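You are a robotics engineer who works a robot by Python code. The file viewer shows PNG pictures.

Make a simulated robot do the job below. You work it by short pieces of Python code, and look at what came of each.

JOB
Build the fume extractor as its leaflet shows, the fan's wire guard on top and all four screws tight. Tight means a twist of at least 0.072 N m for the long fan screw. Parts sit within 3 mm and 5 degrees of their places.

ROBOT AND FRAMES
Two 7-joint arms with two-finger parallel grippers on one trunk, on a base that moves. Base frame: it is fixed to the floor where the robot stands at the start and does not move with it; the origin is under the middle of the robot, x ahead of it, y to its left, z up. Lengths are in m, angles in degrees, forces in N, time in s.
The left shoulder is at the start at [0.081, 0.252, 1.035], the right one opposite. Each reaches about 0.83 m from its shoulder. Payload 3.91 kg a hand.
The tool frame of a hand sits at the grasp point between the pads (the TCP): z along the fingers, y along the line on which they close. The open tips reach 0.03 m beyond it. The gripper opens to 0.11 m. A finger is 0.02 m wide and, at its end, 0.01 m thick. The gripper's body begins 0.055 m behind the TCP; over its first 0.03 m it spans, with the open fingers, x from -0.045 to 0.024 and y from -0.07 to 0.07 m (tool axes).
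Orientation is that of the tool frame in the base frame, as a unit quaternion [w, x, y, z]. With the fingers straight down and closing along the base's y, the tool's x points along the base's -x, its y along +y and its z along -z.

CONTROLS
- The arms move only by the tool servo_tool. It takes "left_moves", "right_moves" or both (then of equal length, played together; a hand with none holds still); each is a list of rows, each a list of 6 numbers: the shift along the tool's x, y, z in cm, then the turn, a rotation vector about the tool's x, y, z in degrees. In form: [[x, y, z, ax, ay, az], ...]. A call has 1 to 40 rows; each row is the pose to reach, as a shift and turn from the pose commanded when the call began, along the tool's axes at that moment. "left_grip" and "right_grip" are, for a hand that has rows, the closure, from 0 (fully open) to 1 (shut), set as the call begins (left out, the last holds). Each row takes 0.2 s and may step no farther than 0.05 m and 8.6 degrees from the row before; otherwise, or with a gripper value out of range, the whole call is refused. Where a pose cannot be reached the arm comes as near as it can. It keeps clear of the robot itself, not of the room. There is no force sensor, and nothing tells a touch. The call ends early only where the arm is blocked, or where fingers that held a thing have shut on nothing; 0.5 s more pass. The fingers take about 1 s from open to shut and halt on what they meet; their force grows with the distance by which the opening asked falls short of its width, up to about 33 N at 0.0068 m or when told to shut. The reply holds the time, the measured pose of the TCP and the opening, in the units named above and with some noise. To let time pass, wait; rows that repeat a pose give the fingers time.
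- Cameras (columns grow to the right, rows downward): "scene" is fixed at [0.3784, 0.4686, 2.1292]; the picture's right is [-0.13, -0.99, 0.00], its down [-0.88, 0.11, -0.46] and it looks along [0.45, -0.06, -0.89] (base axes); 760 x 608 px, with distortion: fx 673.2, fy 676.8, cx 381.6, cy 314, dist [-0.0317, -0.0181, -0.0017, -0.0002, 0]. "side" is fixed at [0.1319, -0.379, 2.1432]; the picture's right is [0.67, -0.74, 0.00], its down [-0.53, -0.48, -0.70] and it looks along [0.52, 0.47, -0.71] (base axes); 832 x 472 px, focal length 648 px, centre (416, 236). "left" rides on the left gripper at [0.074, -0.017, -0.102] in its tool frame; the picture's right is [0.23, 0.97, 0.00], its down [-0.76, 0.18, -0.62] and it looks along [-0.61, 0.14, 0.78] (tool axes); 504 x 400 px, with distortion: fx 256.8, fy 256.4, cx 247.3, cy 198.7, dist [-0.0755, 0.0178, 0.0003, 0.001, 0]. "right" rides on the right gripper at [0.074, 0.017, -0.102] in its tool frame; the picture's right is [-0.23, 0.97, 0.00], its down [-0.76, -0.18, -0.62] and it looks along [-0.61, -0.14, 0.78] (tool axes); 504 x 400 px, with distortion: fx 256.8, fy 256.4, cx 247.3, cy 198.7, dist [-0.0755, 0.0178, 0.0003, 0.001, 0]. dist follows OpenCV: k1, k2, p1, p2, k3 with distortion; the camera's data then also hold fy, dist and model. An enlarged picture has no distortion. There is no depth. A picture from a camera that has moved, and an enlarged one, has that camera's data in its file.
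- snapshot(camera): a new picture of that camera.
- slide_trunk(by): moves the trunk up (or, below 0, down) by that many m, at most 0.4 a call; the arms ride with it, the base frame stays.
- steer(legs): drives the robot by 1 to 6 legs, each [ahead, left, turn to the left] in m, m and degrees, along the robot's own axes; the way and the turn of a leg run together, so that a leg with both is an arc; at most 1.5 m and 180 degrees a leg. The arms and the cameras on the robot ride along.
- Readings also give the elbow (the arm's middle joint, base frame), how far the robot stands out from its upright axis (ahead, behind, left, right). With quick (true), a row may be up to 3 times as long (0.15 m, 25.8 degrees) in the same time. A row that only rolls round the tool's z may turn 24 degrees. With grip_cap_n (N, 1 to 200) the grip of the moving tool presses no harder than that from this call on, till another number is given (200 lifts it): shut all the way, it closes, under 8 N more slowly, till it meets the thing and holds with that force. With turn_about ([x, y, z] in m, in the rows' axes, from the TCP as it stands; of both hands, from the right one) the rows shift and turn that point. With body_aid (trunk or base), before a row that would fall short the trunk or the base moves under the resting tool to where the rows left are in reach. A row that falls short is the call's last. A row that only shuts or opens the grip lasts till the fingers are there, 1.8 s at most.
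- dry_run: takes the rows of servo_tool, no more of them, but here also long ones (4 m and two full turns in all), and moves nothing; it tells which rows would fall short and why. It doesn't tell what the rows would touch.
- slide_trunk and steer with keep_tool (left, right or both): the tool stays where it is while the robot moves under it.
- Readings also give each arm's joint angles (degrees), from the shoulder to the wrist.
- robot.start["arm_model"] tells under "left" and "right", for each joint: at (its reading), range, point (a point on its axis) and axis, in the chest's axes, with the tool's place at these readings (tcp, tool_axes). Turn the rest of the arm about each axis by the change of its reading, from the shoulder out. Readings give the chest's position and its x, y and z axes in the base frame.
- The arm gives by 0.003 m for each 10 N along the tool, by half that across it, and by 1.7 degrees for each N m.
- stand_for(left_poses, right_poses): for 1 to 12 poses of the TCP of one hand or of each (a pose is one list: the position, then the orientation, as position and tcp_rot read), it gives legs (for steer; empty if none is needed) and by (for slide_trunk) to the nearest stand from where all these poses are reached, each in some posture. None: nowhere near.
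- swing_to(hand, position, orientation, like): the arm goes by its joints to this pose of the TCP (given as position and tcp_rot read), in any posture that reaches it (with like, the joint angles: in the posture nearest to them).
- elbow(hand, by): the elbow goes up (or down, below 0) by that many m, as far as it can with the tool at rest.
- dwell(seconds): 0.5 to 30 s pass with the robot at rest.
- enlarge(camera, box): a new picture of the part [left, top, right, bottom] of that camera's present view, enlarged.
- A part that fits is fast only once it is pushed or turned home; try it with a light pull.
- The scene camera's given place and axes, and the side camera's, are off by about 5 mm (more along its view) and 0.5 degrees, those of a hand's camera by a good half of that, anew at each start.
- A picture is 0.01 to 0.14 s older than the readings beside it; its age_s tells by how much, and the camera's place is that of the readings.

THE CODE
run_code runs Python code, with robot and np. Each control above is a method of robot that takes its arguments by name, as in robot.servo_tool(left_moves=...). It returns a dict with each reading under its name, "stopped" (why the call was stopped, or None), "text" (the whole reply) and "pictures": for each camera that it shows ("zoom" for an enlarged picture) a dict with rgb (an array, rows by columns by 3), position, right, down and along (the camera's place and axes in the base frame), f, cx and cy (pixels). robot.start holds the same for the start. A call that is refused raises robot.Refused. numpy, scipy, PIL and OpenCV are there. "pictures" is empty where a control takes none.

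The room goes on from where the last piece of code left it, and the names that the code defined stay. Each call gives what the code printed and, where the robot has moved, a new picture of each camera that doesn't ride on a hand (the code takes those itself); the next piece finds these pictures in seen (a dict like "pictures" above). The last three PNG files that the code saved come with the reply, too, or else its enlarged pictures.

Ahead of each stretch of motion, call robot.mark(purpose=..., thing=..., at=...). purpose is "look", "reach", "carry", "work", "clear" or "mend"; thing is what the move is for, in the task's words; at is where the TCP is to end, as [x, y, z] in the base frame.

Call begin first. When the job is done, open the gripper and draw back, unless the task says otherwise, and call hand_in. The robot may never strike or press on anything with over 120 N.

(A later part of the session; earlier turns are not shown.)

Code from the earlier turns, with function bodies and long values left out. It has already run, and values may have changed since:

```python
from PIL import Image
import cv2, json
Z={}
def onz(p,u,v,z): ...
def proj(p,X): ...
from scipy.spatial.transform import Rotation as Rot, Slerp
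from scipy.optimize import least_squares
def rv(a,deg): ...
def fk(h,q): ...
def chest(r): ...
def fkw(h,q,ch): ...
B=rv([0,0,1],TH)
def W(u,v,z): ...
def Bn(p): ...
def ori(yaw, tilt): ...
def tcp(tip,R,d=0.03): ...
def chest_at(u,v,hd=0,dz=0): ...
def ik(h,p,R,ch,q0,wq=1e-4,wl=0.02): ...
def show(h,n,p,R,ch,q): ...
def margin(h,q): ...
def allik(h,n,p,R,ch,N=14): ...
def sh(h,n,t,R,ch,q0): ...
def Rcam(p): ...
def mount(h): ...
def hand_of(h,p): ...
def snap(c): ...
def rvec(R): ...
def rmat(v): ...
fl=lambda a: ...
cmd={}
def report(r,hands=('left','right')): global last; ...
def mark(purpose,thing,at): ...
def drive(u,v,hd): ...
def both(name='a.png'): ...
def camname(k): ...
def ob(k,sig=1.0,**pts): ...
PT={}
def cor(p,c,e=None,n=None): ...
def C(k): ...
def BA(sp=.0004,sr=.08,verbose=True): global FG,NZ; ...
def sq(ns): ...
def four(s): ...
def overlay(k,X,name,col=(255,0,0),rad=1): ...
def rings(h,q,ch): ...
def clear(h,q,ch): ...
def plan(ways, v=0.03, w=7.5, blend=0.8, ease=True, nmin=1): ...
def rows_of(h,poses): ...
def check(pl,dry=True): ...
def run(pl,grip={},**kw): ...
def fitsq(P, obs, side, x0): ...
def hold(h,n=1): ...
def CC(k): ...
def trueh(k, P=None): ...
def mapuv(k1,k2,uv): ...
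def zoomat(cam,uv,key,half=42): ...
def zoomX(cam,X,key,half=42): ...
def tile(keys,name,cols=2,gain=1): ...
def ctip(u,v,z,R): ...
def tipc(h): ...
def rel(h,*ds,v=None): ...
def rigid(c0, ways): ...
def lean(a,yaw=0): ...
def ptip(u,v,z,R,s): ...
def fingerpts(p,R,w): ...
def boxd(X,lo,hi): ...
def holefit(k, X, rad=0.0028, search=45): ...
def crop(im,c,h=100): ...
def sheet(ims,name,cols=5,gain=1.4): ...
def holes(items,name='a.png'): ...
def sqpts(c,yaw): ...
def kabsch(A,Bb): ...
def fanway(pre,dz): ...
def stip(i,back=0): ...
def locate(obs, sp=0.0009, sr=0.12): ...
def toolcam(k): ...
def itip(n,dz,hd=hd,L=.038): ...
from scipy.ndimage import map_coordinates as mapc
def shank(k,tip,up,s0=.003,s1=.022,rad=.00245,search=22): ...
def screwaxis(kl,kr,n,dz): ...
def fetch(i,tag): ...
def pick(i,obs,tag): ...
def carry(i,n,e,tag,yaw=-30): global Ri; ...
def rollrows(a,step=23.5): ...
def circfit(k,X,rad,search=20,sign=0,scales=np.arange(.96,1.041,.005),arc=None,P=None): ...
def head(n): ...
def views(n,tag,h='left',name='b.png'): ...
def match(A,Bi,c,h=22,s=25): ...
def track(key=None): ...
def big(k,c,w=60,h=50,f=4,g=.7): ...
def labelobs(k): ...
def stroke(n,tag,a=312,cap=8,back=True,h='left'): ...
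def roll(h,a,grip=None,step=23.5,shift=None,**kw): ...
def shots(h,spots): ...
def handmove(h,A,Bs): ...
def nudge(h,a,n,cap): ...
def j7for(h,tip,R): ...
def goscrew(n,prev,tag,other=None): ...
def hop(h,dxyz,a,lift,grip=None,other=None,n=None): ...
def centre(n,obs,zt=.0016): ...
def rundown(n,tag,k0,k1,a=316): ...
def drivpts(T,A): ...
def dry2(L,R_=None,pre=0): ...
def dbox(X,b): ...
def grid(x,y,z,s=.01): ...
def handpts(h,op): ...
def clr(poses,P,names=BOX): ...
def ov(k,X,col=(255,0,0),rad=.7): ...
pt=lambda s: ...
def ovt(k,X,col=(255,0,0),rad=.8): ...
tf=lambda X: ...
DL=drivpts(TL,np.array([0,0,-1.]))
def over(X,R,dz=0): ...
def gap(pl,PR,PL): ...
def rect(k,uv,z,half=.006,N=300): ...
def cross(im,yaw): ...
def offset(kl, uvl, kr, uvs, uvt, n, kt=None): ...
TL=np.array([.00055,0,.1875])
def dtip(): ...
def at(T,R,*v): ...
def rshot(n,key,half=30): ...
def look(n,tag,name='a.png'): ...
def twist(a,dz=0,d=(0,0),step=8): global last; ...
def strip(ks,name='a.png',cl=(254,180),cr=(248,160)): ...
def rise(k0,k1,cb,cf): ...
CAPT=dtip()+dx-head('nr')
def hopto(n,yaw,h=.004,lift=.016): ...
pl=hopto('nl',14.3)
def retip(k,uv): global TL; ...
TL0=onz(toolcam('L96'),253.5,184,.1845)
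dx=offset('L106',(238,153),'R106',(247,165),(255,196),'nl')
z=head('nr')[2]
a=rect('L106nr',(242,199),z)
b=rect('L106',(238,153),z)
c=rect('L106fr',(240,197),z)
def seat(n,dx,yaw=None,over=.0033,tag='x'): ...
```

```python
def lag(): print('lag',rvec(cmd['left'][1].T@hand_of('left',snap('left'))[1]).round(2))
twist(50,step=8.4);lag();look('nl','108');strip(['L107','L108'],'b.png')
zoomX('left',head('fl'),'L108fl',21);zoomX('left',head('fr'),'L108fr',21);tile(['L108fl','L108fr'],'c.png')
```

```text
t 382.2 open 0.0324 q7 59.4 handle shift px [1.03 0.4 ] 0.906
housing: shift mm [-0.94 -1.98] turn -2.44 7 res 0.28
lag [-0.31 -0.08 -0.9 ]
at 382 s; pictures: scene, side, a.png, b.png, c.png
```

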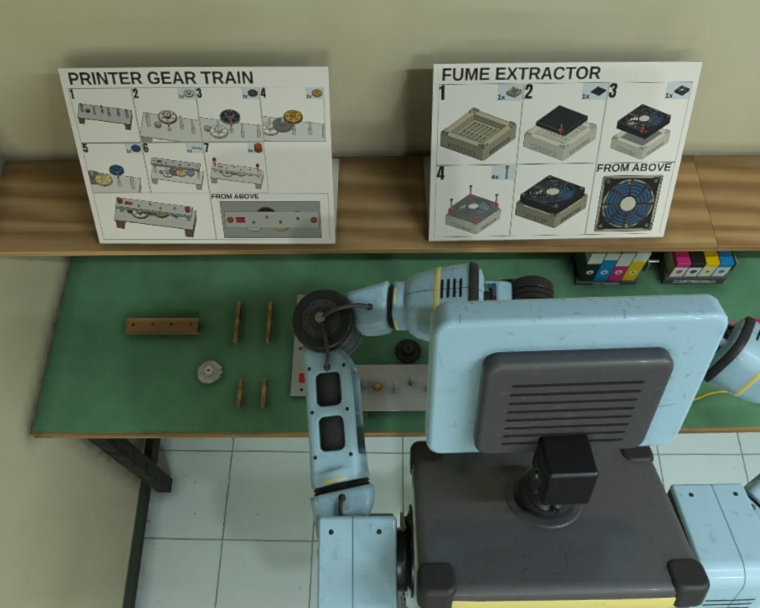

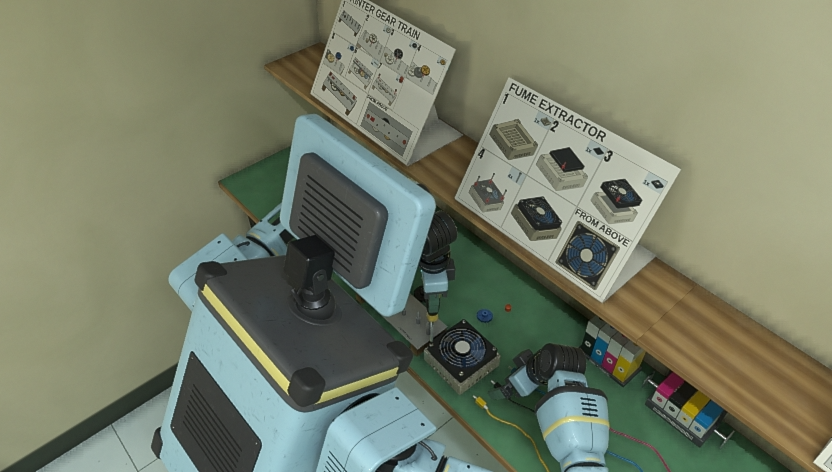

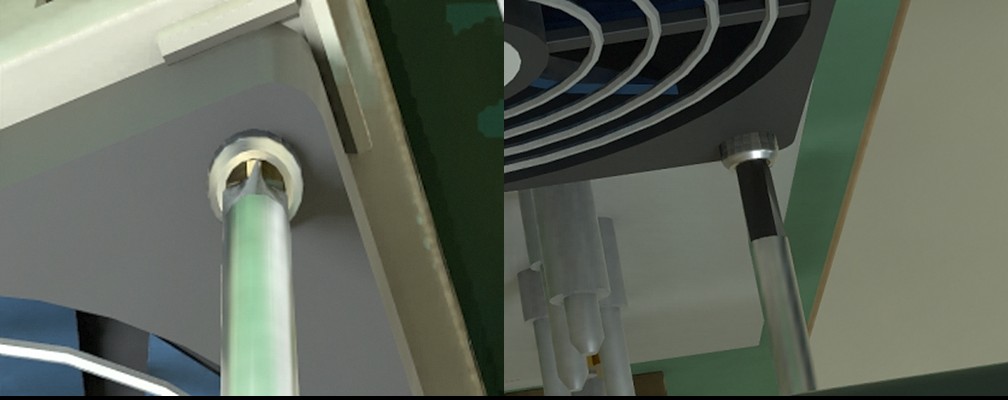

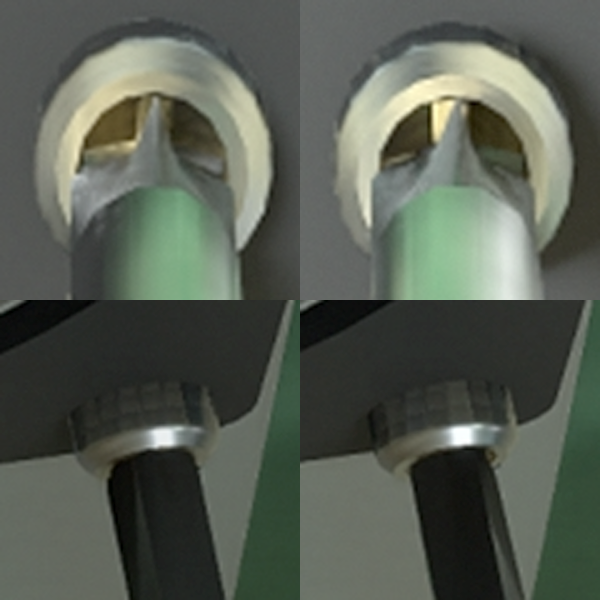

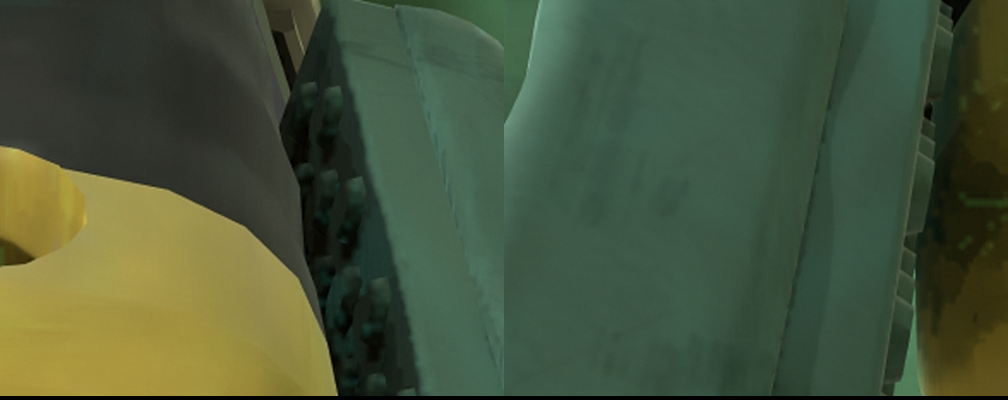

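```python
def handpts(h,op):
    t=mount(h)[0]
    return np.vstack([grid((-.024,.024),(-.07,.07),(-.075,-.055)),grid((-.03,.03),(-.064,.064),(-.11,-.07)),grid((-.05,.0),(-.025,.025),(-.12,-.06)),grid((-.04,.04),(-.04,.04),(-.17,-.085),.015),grid((-.01,.01),(op/2,op/2+.012),(-.055,.03)),grid((-.01,.01),(-op/2-.012,-op/2),(-.055,.03)),t+grid((-.02,.04),(-.03,.03),(-.035,.02),.015)])
def unseat(n,tag):
    th=track();c0=PT['lab'].copy();T=dtip();R=cmd['left'][1];Ra=R@rv([0,0,1],-4.);Rb=R@rv([0,0,1],-5.5)
    pl={'left':[(T-Ra@TL,Ra),(T+[0,0,.001]-Rb@TL,Rb),(T+[0,0,.005]-Rb@TL,Rb),(T+[0,0,.0095]-Rb@TL,Rb)]}
    mark('clear','long fan screw',pl['left'][-1][0]);run(pl);look(n,tag,'b.png');t2=track()
    return abs(t2-th)<.4 and np.linalg.norm(PT['lab']-c0)<.001
ok=unseat('nl','109');print(ok)
if ok:
    CAPT=CAPT+W(.0005,-.0008,0)
    pl=hopto('fl',14.,h=.009);mark('carry','screwdriver',pl['left'][-1][0]);r=run(pl);look('fl','110')
    zoomX('left',head('nl'),'L110nl',21);zoomX('left',head('fr'),'L110fr',21);tile(['L110nl','L110fr',snap('left')['rgb']],'c.png')
```

```text
housing: shift mm [-0.94 -1.98] turn -2.44 7 res 0.28
t 383.3 stopped None chest [0.4767, 0.243, 1.1278] [0.8735, -0.1044, -0.4754]
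left tipB [0.7911 0.2866 1.0306] open 0.0324 q [130.9, 12.3, -80.3, 104.9, 105.0, -98.3, 63.6] elbowB [0.78 0.59 1.19]
   cam-cmd mm [ 0.98 -2.16  3.74] read-cmd [-1.18 -1.87  1.81] rot [ 0.118 -0.284  0.38 ]
   clear [0.11  0.595 1.134]
housing: shift mm [-0.94 -1.95] turn -2.42 7 res 0.26
True
left 9 rows; shelf mm [108 101  89  77  64  52  41  33  31] wall 0.594 low 1.136 margin 15 err 0.0000 [134.   9. -88.  82. 105. -97.  88.]
   housing [ 4 11 11 11 11 11 10  7  4]
   shelf [118 110  94  78  63  48  30  20  17]
t 385.5 stopped None chest [0.4771, 0.2438, 1.1265] [0.8728, -0.1043, -0.4767]
left tipB [0.8965 0.285  1.0376] open 0.0324 q [133.1, 8.5, -85.5, 81.2, 103.2, -98.4, 88.1] elbowB [0.78 0.57 1.2 ]
   cam-cmd mm [ 0.33 -2.81  4.03] read-cmd [-1.24 -2.56  2.56] rot [ 0.282 -0.118  0.289]
   clear [0.032 0.621 1.143]
at 386 s; pictures: scene, side, b.png, a.png, c.png
```

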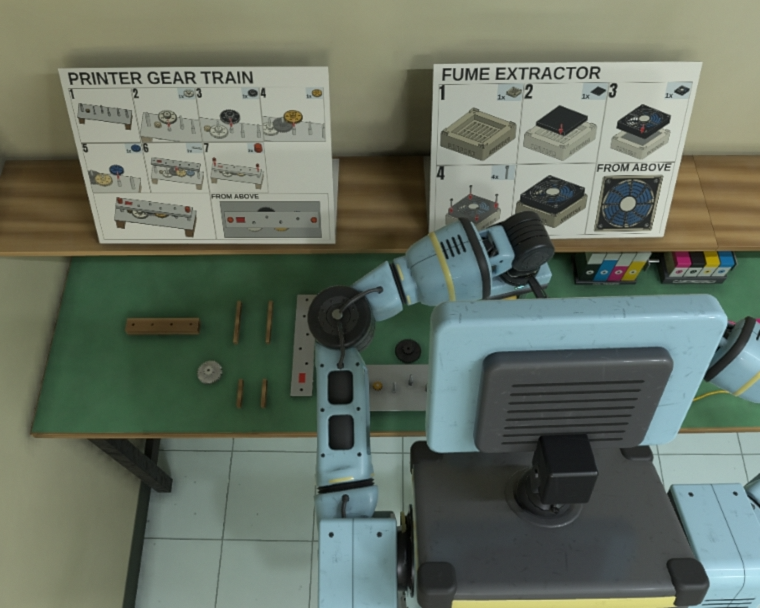

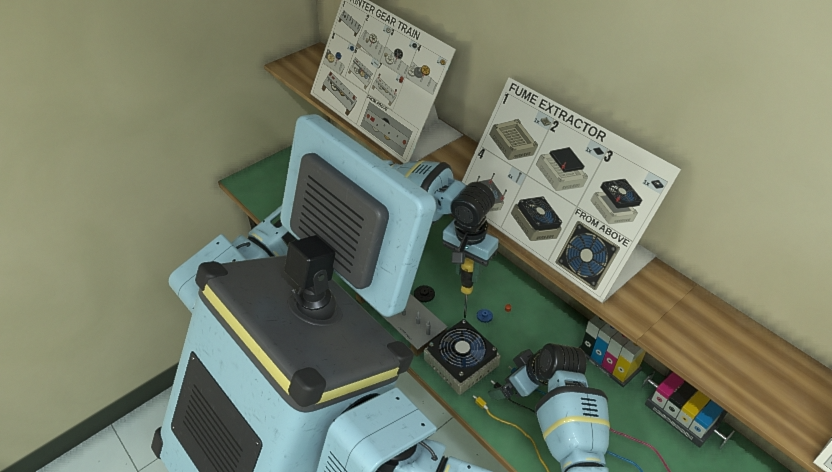

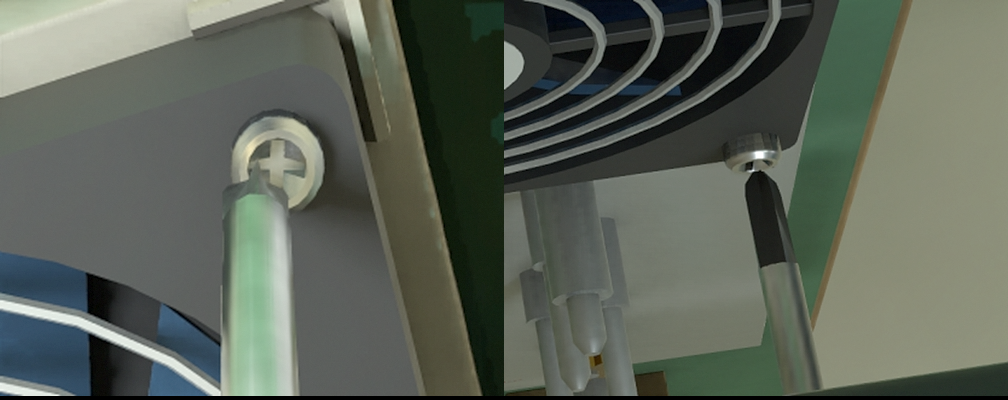

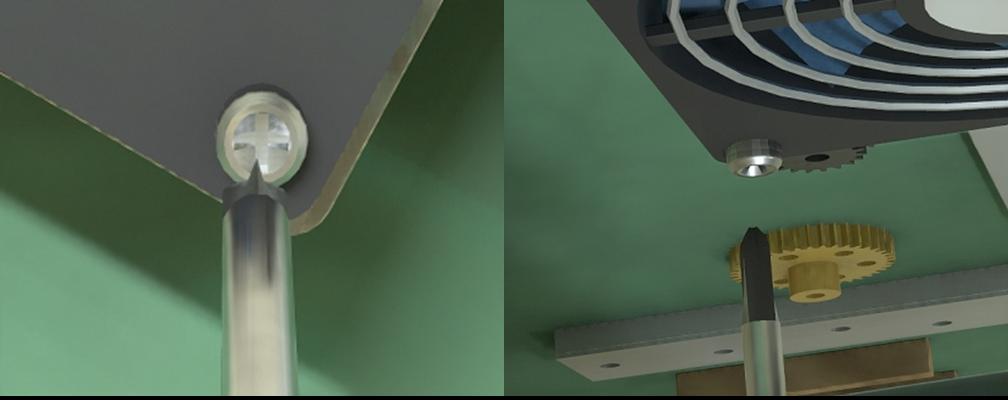

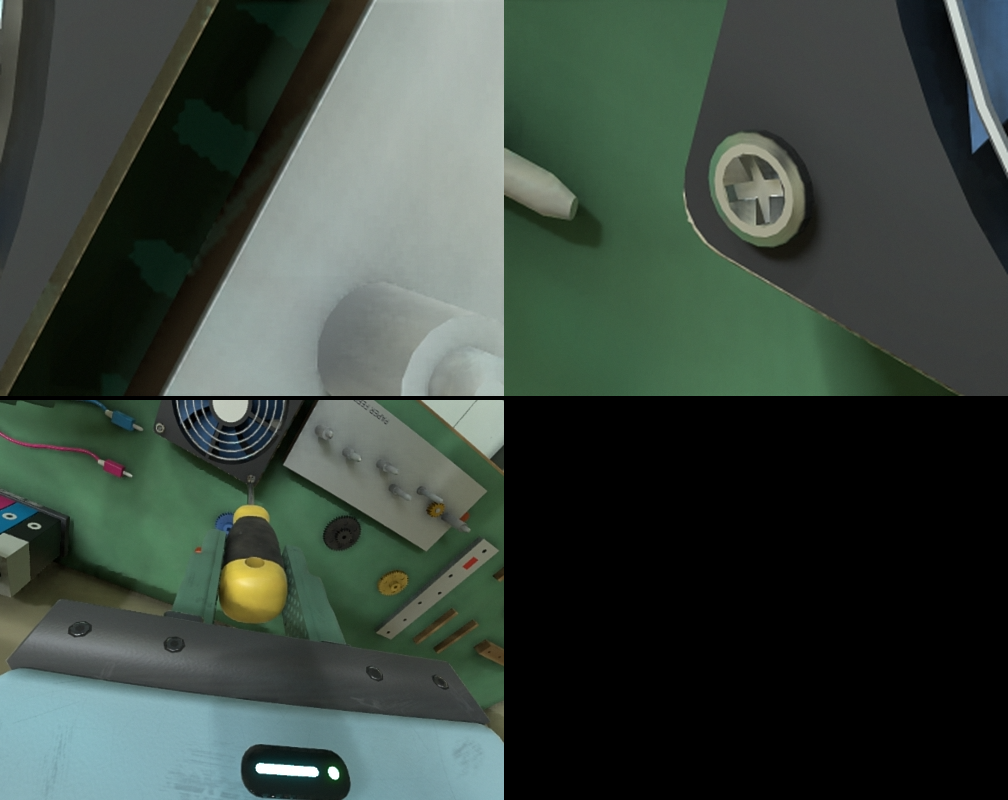

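```python
retip('L110',(256,160.8))
dx=offset('L110',(262,143),'R110',(250,168),(248,228),'fl')
a=rect('L110',(262,143),z);b=rect('L110fr',(251,188),z);c=rect('L109',(279,166),z)
Image.fromarray(np.vstack([np.hstack([a,b,c]),np.hstack([cross(a,25),cross(b,25),cross(c,-20)])])).save('a.png')
Z['d110']=robot.enlarge(camera='side',box=[410,195,550,275])['pictures']['zoom'];zoomat('scene',(520,265),'s110',60)
pL,RL_=trueh('L110',C('L110'))
def edges(x,y,z):
    G=grid(x,y,z,.004);m=sum((np.isclose(G[:,i],l[0])|np.isclose(G[:,i],l[1])).astype(int) for i,l in enumerate((x,y,z)));return G[m>=2]
E=np.vstack([edges((-.024,.024),(-.07,.07),(-.075,-.055)),edges((-.03,.03),(-.064,.064),(-.11,-.07))]);E2=edges((-.05,.0),(-.025,.025),(-.12,-.06))
S_=np.array([W(.968,v,zz) for v in np.arange(.1,.45,.004) for zz in(1.103,1.125)])
Xw=np.vstack([pL+E@RL_.T,pL+E2@RL_.T,S_])
Image.fromarray(ov('d110',Xw)).save('b.png');Image.fromarray(ov('s110',Xw)).save('c.png')
for yaw in(14,0,-20,-30,-36):
    R=ori(yaw,0);p=head('fl')-[0,0,.003]-R@TL;print(yaw,Bn((p+E@R.T).T)[0].max().round(4),Bn((p+E2@R.T).T)[0].max().round(4))
```

```text
TL [  1.6858  -0.1083 187.5   ]
tip->head mm [ -0.61   0.61 -10.14] res [ 1.  -1.2 -2.7  0.8] lean [ 0.18 -0.25]
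14 0.9412 0.9512
0 0.9267 0.9467
-20 0.9467 0.9522
-30 0.9545 0.9523
-36 0.9583 0.9516
at 386 s; pictures: a.png, b.png, c.png
```

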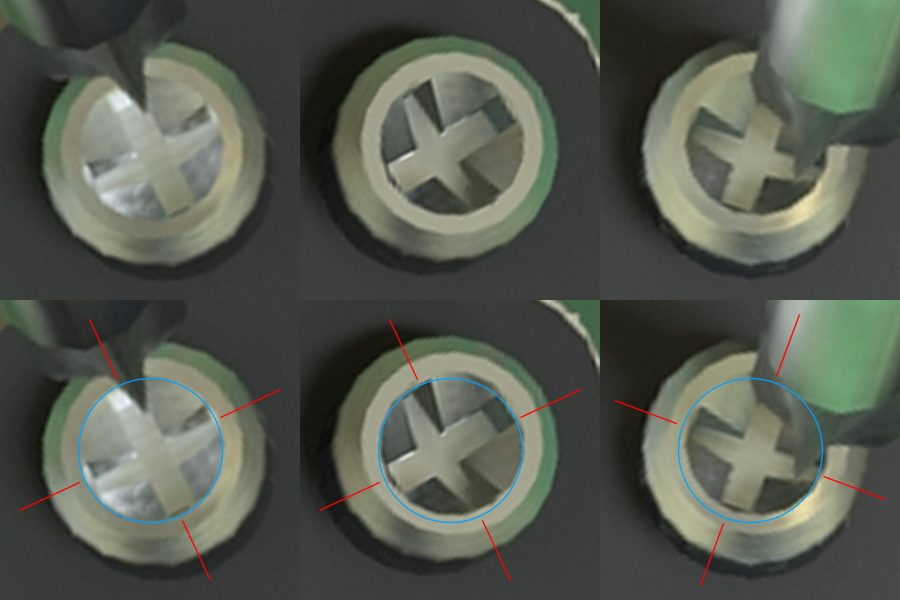

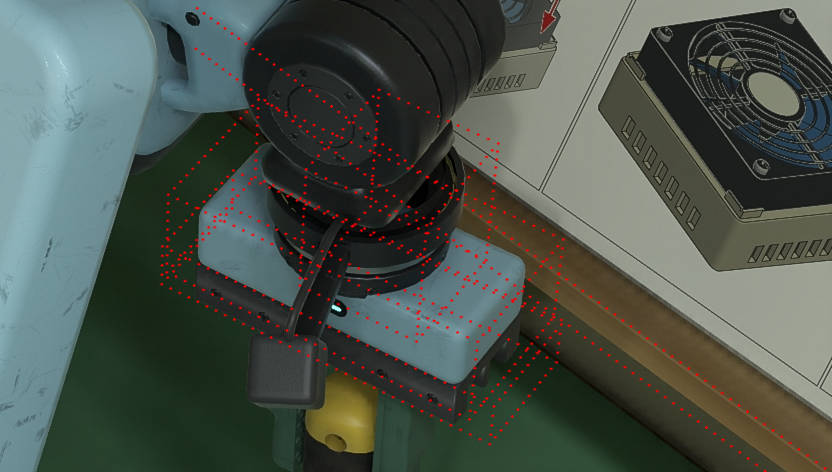

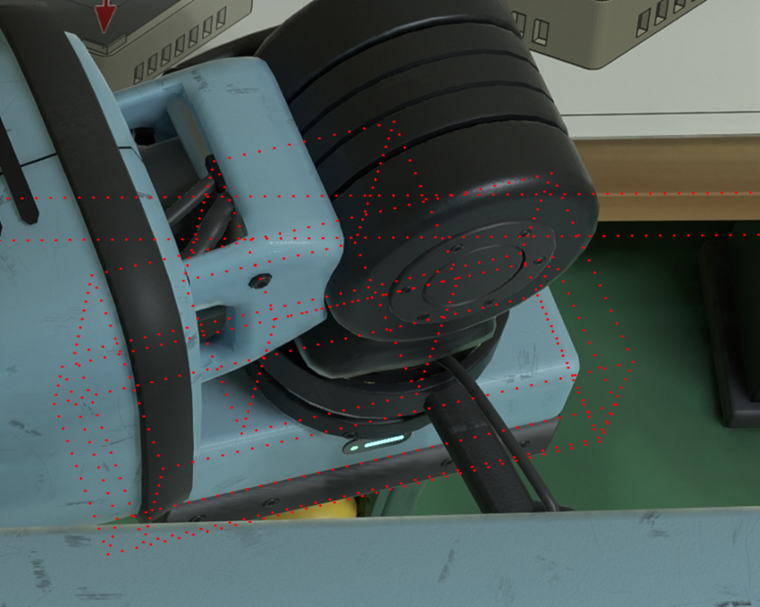

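```python
CAPT=dtip()+dx-head('fl');print(Bn(CAPT)*1e3)
th0=seat('fl',dx,14.3,tag='111');strip(['L107','L111'],'b.png')
```

```text
[-1.13    3.0831 -3.7341]
t 386.6 stopped None chest [0.4764, 0.2434, 1.1267] [0.8732, -0.1044, -0.476]
left tipB [0.8972 0.2847 1.0251] open 0.0324 q [131.7, 9.1, -85.9, 82.5, 102.3, -97.3, 88.9] elbowB [0.79 0.57 1.2 ]
   cam-cmd mm [ 1.65 -3.65  7.97] read-cmd [-0.22 -3.23  7.9 ] rot [ 0.491 -0.085  0.129]
   clear [0.033 0.618 1.136]
housing: shift mm [-0.94 -1.99] turn -2.44 7 res 0.29
at 387 s; pictures: scene, side, a.png, b.png
```

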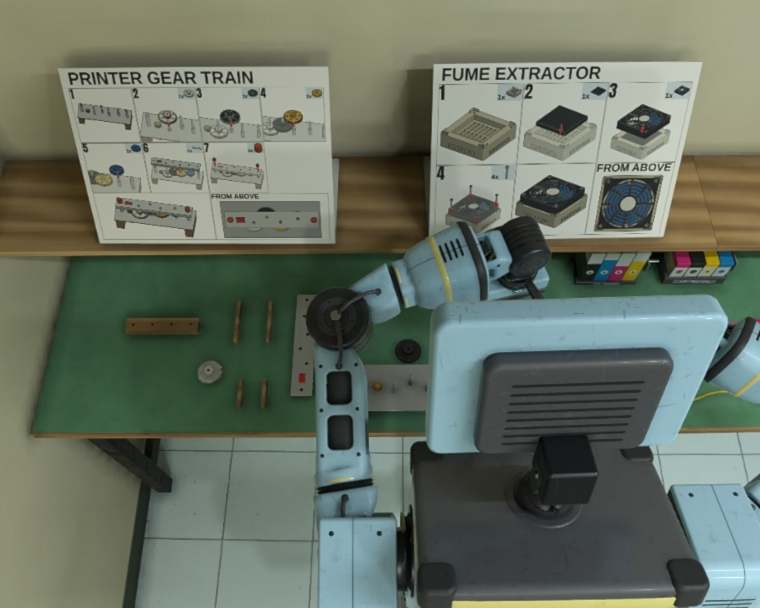

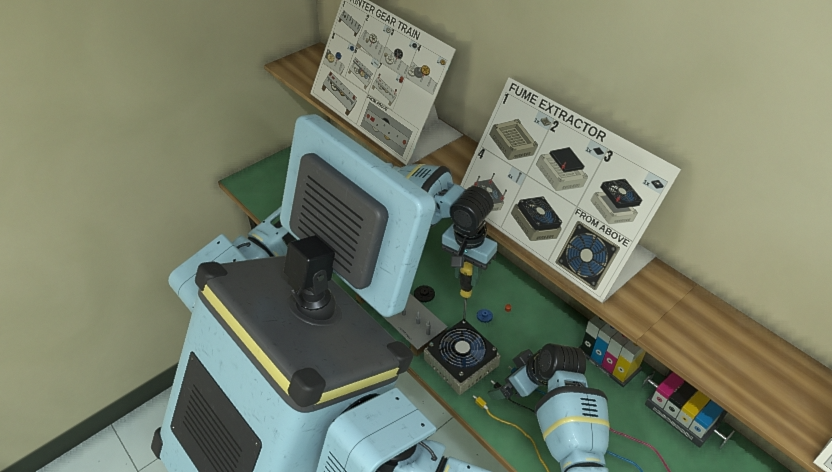

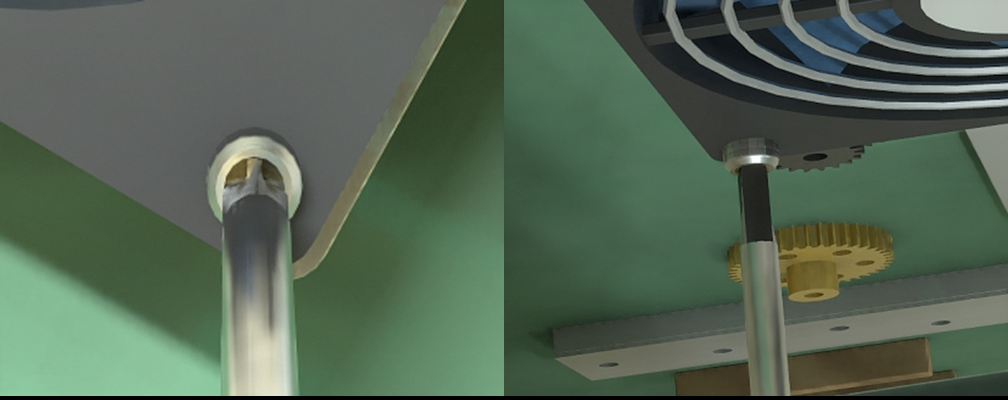

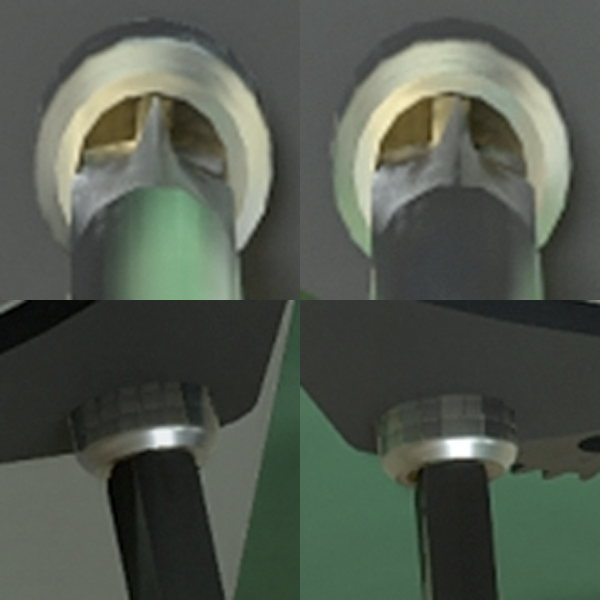

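```python
twist(50,step=8.4);lag();look('fl','112');strip(['L108','L112'],'b.png')
```

```text
t 388.2 open 0.0324 q7 40.2 handle shift px [1.64 0.69] 0.911
housing: shift mm [-0.95 -1.98] turn -2.44 7 res 0.27
lag [ 0.12 -0.36 -0.51]
at 388 s; pictures: scene, side, a.png, b.png
```

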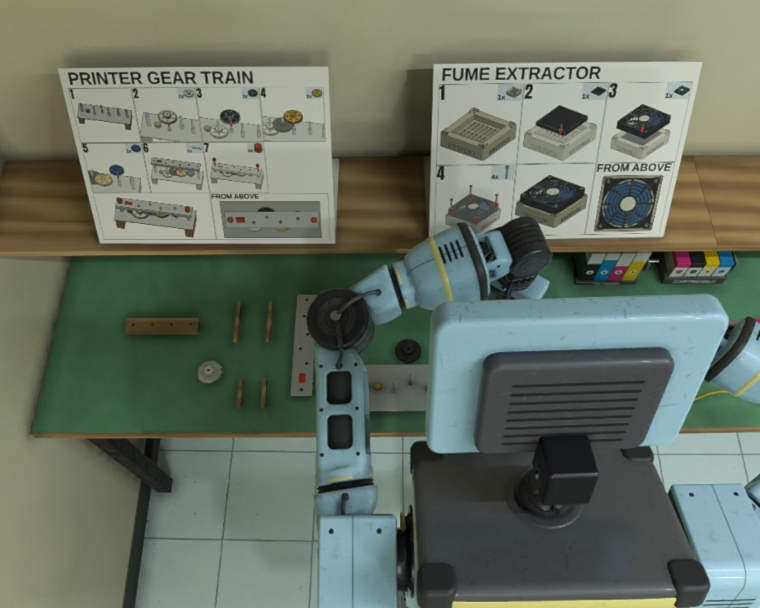

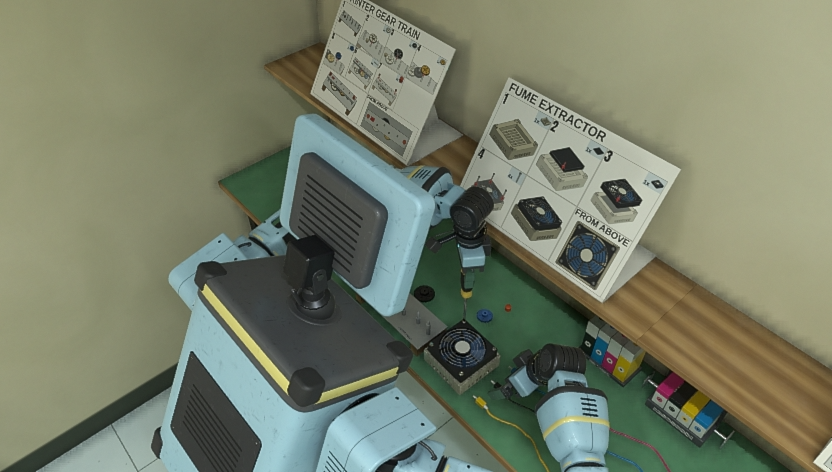

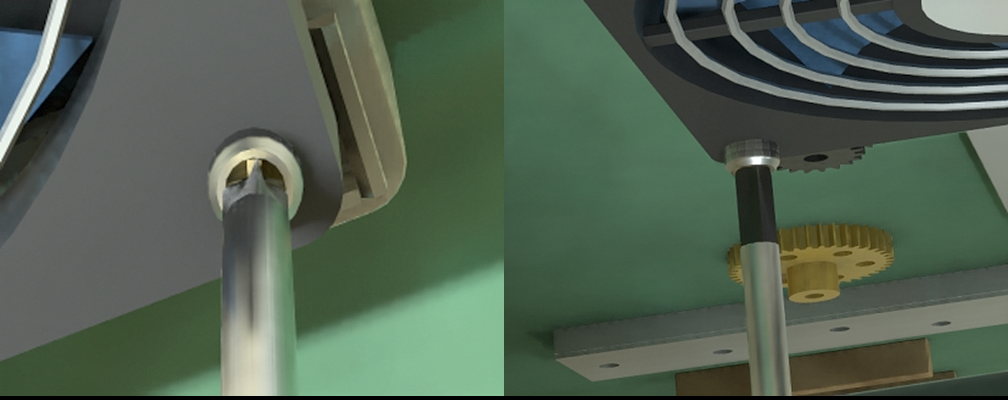

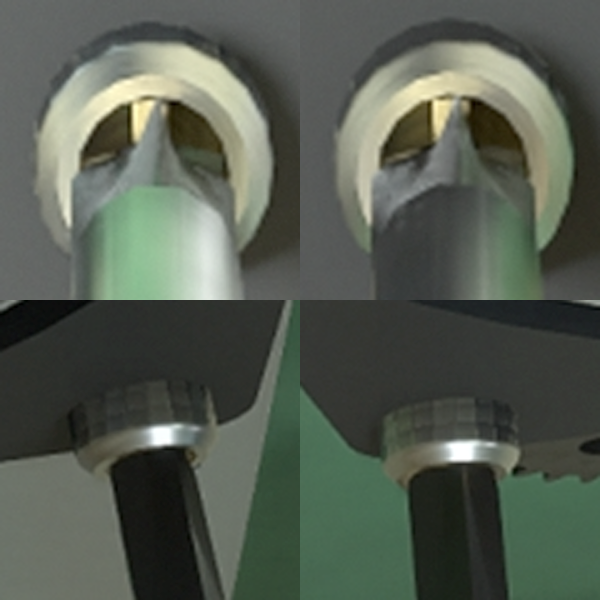

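```python
def edgeang(k,n,uvh,th):
    P=C(k);H=onz(P,*uvh,head(n)[2]);H[2]=PT['p_'+n][2];Rz=B@rv([0,0,1],th)
    su=1 if n[0]=='f' else -1;sv=1 if n[1]=='l' else -1;g=cv2.GaussianBlur(Z[k]['rgb'].astype(float),(0,0),1.);out=[]
    for nn,dd in((Rz[:,0]*su,-Rz[:,1]*sv),(Rz[:,1]*sv,-Rz[:,0]*su)):
        S=np.arange(-.002,.035,.0004);T=np.arange(-.0011,.0011,.00002)
        X=H+nn*.0075+S[:,None,None]*dd+T[None,:,None]*nn;uv=proj(P,X.reshape(-1,3)).reshape(len(S),len(T),2)
        ok=((uv>4)&(uv<[499,391])).all((1,2))&~(((np.abs(uv[...,0]-257)<52)&(uv[...,1]>120)).any(1))
        if ok.sum()<15: continue
        I=np.stack([mapc(g[...,j],[uv[ok][...,1],uv[ok][...,0]],order=3) for j in range(3)],-1);G=np.linalg.norm(I[:,6:]-I[:,:-6],axis=2)
        t=T[3:-3][G.argmax(1)];s=S[ok];f=least_squares(lambda x:(x[0]+x[1]*s-t)*1e3,[np.median(t),0],loss='cauchy',f_scale=.02)
        sg=np.sign(np.cross(dd,nn)[2]);out.append((round(float(np.degrees(f.x[1])*sg),2),int(ok.sum()),round(float(np.median(np.abs(f.fun))),3)))
    return out
for k,n,y,th in [('L96','nr',15.7,-.72),('L97','nr',11.7,-.72),('L980','nr',6.7,-.72),('L981','nr',1.7,-.72),('L982','nr',-3.3,-.72),('L990','nr',-8.3,-.72),('L991','nr',-13.3,-.72),('L1000','nr',-19.3,-.72),('L1001','nr',-25.3,-.72),('L1002','nr',-31.3,-.72),('L1003','nr',-37.3,-1.93),('L103','nr',-37.3,-2.55),('L107','nl',13.6,-2.44),('L108','nl',-36.4,-2.44),('L111','fl',14.3,-2.44),('L112','fl',-35.7,-2.44)]:
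    p,R=hand_of('left',Z[k]);l=rvec(ori(y,0).T@R)[2];e=edgeang(k,n,(254,184) if n=='nr' else (255,181),th)
    w=np.array([x[1]**3/(x[2]**2+1e-4) for x in e]);m=(w*[x[0] for x in e]).sum()/w.sum()
    print(k,n,y,'lag %.2f'%l,e,'refined %.2f'%(l+m))
```

```text
L96 nr 15.7 lag 0.49 [(0.37, 59, 0.006), (0.41, 73, 0.007)] refined 0.89
L97 nr 11.7 lag -0.18 [(0.31, 61, 0.008), (0.36, 70, 0.006)] refined 0.16
L980 nr 6.7 lag -0.20 [(0.42, 60, 0.008), (0.5, 66, 0.006)] refined 0.27
L981 nr 1.7 lag -0.11 [(0.46, 60, 0.008), (0.51, 63, 0.01)] refined 0.37
L982 nr -3.3 lag -0.33 [(0.33, 61, 0.009), (0.39, 61, 0.009)] refined 0.03
L990 nr -8.3 lag -0.20 [(0.36, 61, 0.01), (0.64, 58, 0.027)] refined 0.21
L991 nr -13.3 lag -0.39 [(0.53, 63, 0.013), (0.55, 57, 0.007)] refined 0.15
L1000 nr -19.3 lag -0.38 [(0.42, 65, 0.014), (0.41, 52, 0.013)] refined 0.03
L1001 nr -25.3 lag -0.49 [(0.55, 67, 0.015), (0.55, 26, 0.019)] refined 0.06
L1002 nr -31.3 lag -0.52 [(0.45, 60, 0.011), (0.35, 18, 0.012)] refined -0.07
L1003 nr -37.3 lag -0.62 [(0.59, 51, 0.009)] refined -0.03
L103 nr -37.3 lag 0.10 [(0.51, 50, 0.011)] refined 0.61
L107 nl 13.6 lag 0.09 [(0.54, 41, 0.01)] refined 0.63
L108 nl -36.4 lag -0.90 [(0.43, 61, 0.018), (0.41, 66, 0.008)] refined -0.48
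L111 fl 14.3 lag 0.13 [(0.52, 52, 0.005), (0.67, 52, 0.019)] refined 0.68
L112 fl -35.7 lag -0.51 [(0.33, 51, 0.007), (-0.02, 36, 0.001)] refined -0.30
at 388 s; pictures: none, as the robot has not moved
```

```python
ok=unseat('fl','113');print(ok)
if ok:
    pl=hopto('fr',14.5,h=.005);print(robot.dry_run(left_moves=rows_of('left',pl['left']))['text'])
    gap({'left':pl['left'],'right':[cmd['right']]*len(pl['left'])},handpts('right',.11),np.vstack([DL,handpts('left',.033)]))
    mark('carry','screwdriver',pl['left'][-1][0]);r=run(pl);look('fr','114')
    zoomX('left',head('fl'),'L114fl',21);tile(['L114fl',snap('left')['rgb']],'c.png')
```

```text
housing: shift mm [-0.95 -1.98] turn -2.44 7 res 0.27
t 389.3 stopped None chest [0.4761, 0.2442, 1.1278] [0.874, -0.1045, -0.4746]
left tipB [0.8963 0.2847 1.0304] open 0.0324 q [130.3, 8.5, -83.4, 81.8, 100.5, -99.7, 44.6] elbowB [0.79 0.57 1.19]
   cam-cmd mm [ 0.92 -2.52  3.85] read-cmd [-0.99 -2.26  2.7 ] rot [ 0.035 -0.042  0.351]
   clear [0.033 0.619 1.131]
housing: shift mm [-0.95 -1.98] turn -2.44 7 res 0.27
True
left 9 rows; shelf mm [32 32 32 33 33 33 33 33 33] wall 0.620 low 1.132 margin 13 err 0.0000 [140. -10. -97.  62. 113. -91.  85.]
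   housing [ 4 10 10 10 10 10  8  2  0]
   shelf [17 18 19 21 24 24 22 21 21]
every row is in reach
[168, 160, 146, 130, 113, 96, 84, 77, 74]
t 391.4 stopped None chest [0.4767, 0.2439, 1.1278] [0.8731, -0.1043, -0.4762]
left tipB [0.8926 0.1819 1.0319] open 0.0324 q [133.1, -9.9, -85.9, 61.5, 102.1, -97.9, 87.1] elbowB [0.77 0.46 1.2 ]
   cam-cmd mm [ 0.53 -1.6   3.49] read-cmd [-1.05 -3.45  2.42] rot [0.212 0.054 0.305]
   clear [0.035 0.727 1.142]
at 391 s; pictures: scene, side, b.png, a.png, c.png
```

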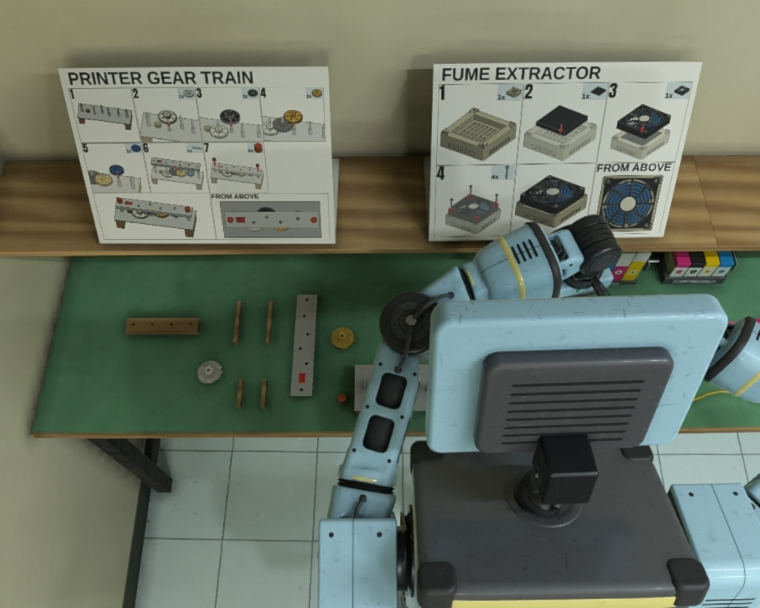

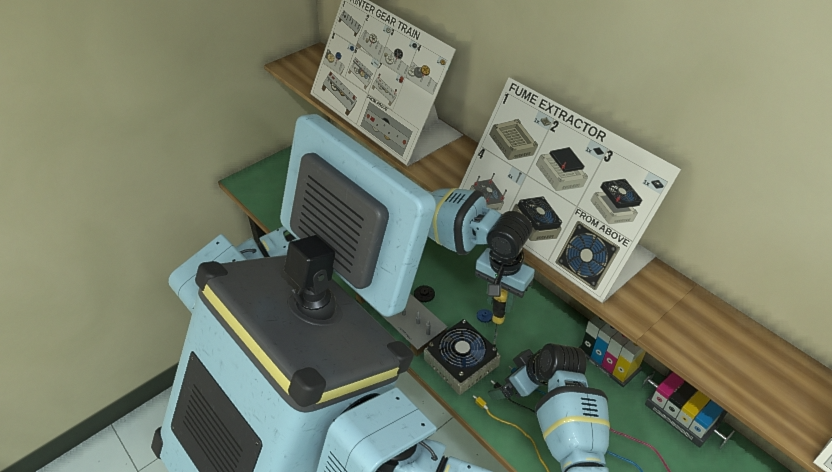

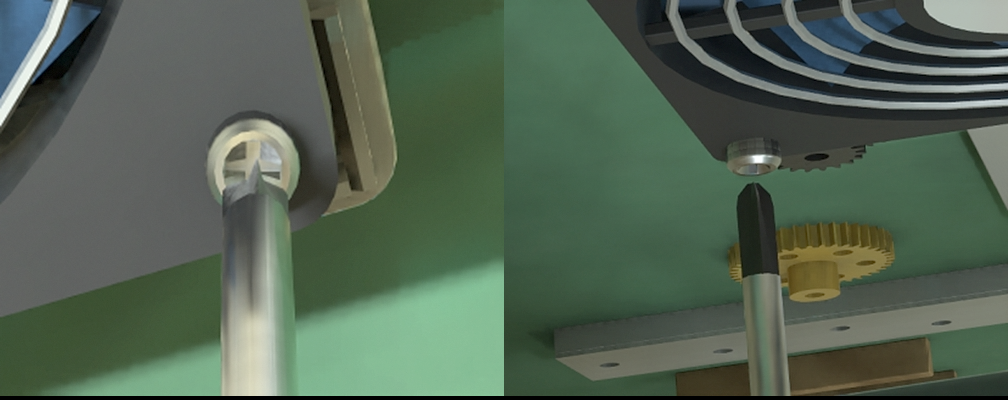

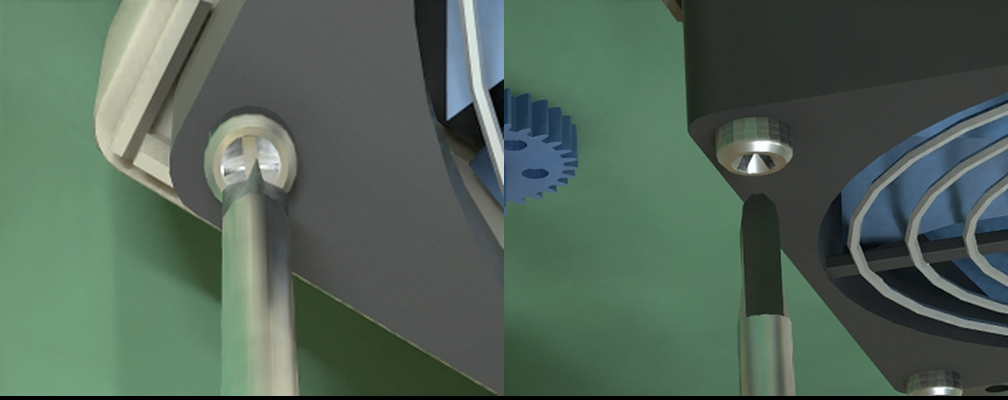

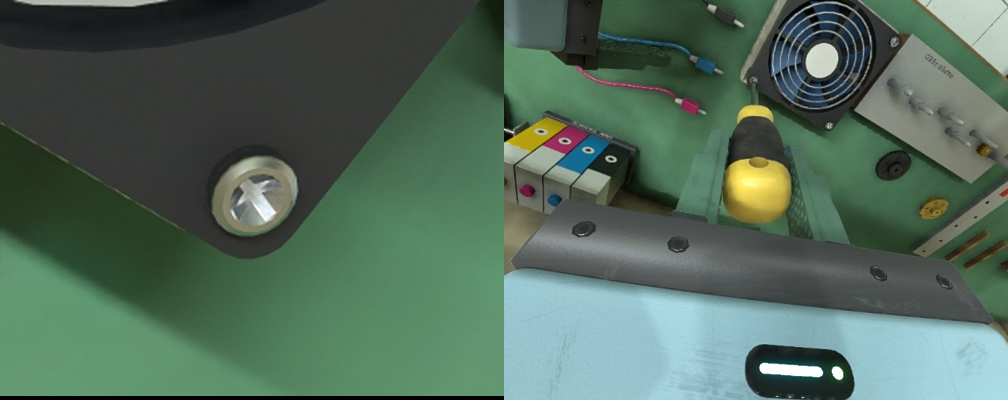

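```python
dx=offset('L114',(250,165),'R114',(251,163),(256,195),'fr')
if np.abs(dx[:2]).max()<.002:
    th0=seat('fr',dx,14.5,tag='115');strip(['L111','L115'],'b.png')
```

```text
tip->head mm [ 0.46 -0.21 -4.11] res [ 0.6 -0.6 -1.1  0.3] lean [-0.   -0.22]
t 392.6 stopped None chest [0.4763, 0.2441, 1.1279] [0.8734, -0.1044, -0.4757]
left tipB [0.8931 0.1813 1.0265] open 0.0324 q [132.4, -9.5, -86.1, 62.4, 101.6, -97.2, 87.5] elbowB [0.78 0.47 1.2 ]
   cam-cmd mm [ 0.58 -1.83  8.53] read-cmd [-1.15 -2.09  6.23] rot [0.546 0.036 0.396]
   clear [0.035 0.725 1.139]
housing: shift mm [-0.94 -1.95] turn -2.43 7 res 0.25
at 393 s; pictures: scene, side, a.png, b.png
```

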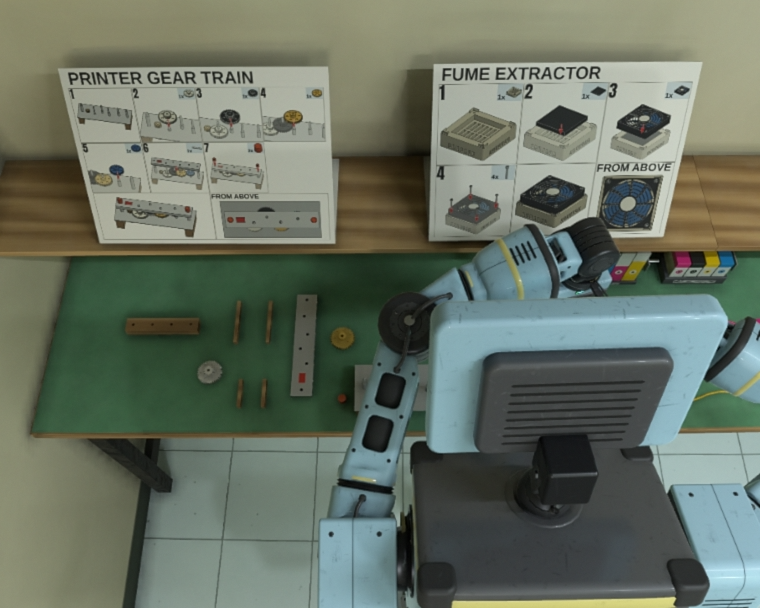

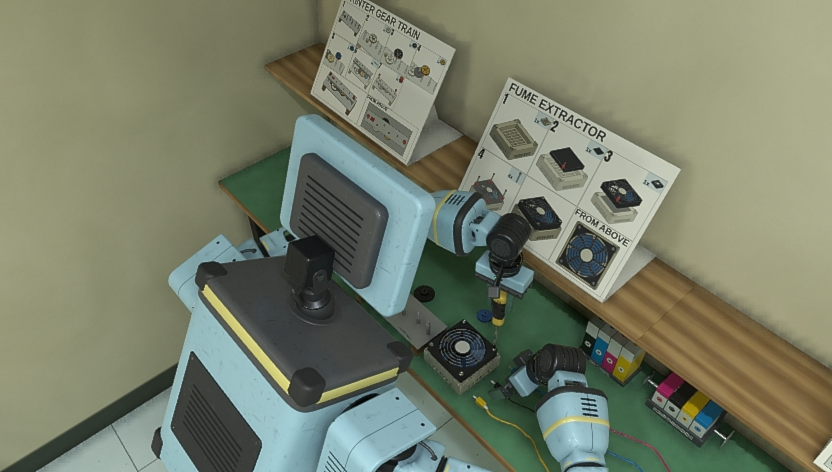

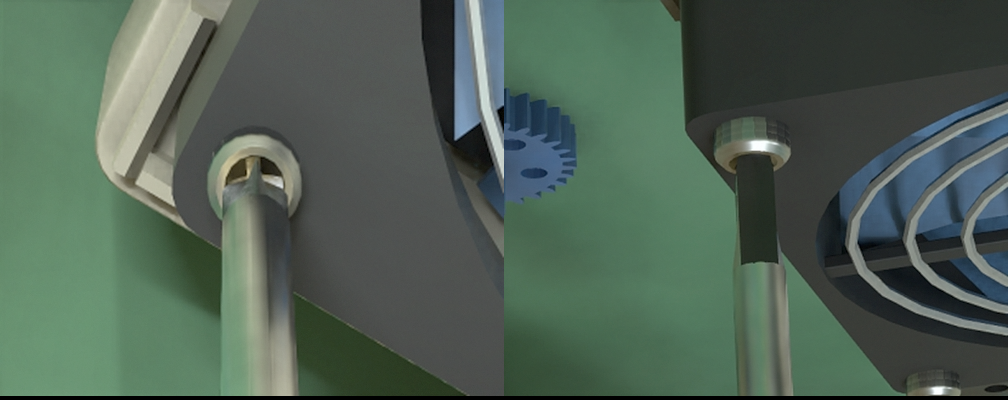

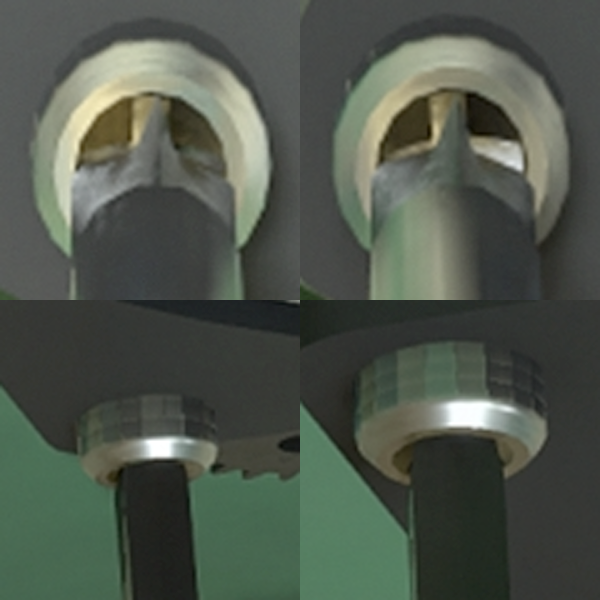

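```python
twist(-3.5);look('fr','116');strip(['L107','L115','L116'],'b.png');print(rise('R115','R116',(258,263),(390,230)))
```

```text
t 393.2 open 0.0324 q7 90.8 handle shift px [-0.05  0.87] 0.99
housing: shift mm [-0.94 -1.94] turn -2.42 7 res 0.25
(array([-0.9, -6.8]), 0.99)
at 393 s; pictures: scene, side, a.png, b.png
```

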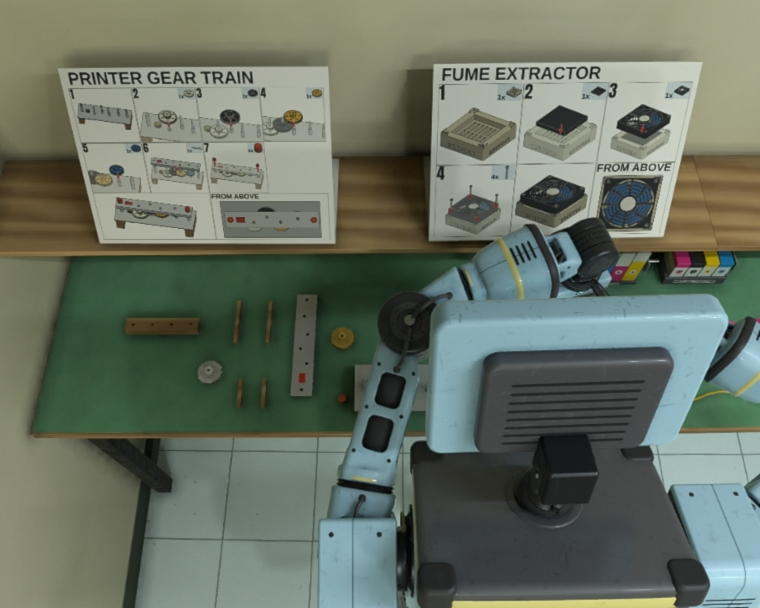

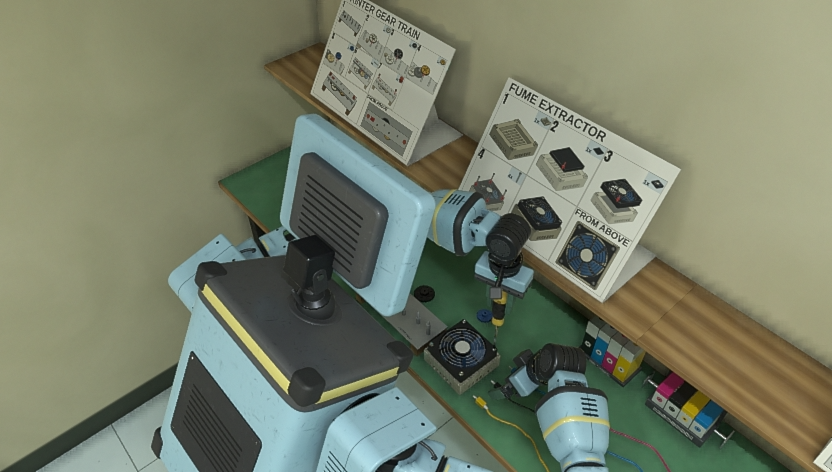

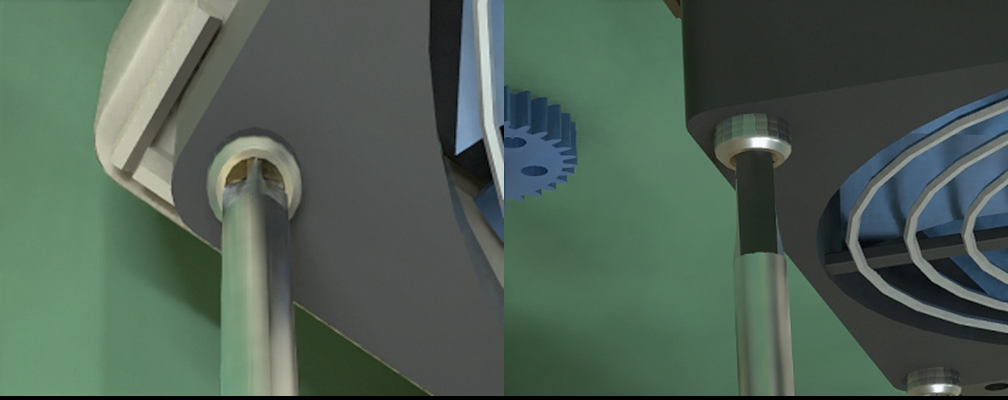

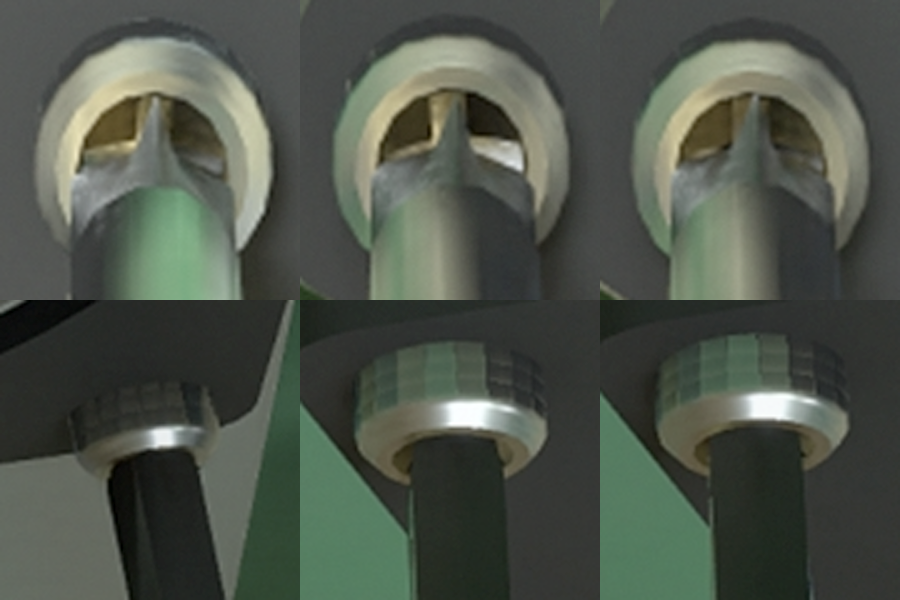

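```python
lag();twist(53,step=8.4);lag();look('fr','117');strip(['L116','L117','L112'],'b.png');print(rise('R116','R117',(257,254),(390,230)))
for k in('L116','L117'): print(edgeang(k,'fr',(255,181),-2.44))
```

```text
lag [0.53 0.08 0.59]
t 394.9 open 0.0324 q7 39.3 handle shift px [1.11 0.88] 0.929
housing: shift mm [-0.93 -1.93] turn -2.43 7 res 0.23
lag [ 0.14 -0.21 -0.85]
(array([ 0.4, -0.6]), 0.98)
[(0.4, 33, 0.009), (0.43, 34, 0.006)]
[(0.38, 46, 0.009), (-0.1, 49, 0.024)]
at 395 s; pictures: scene, side, a.png, b.png
```

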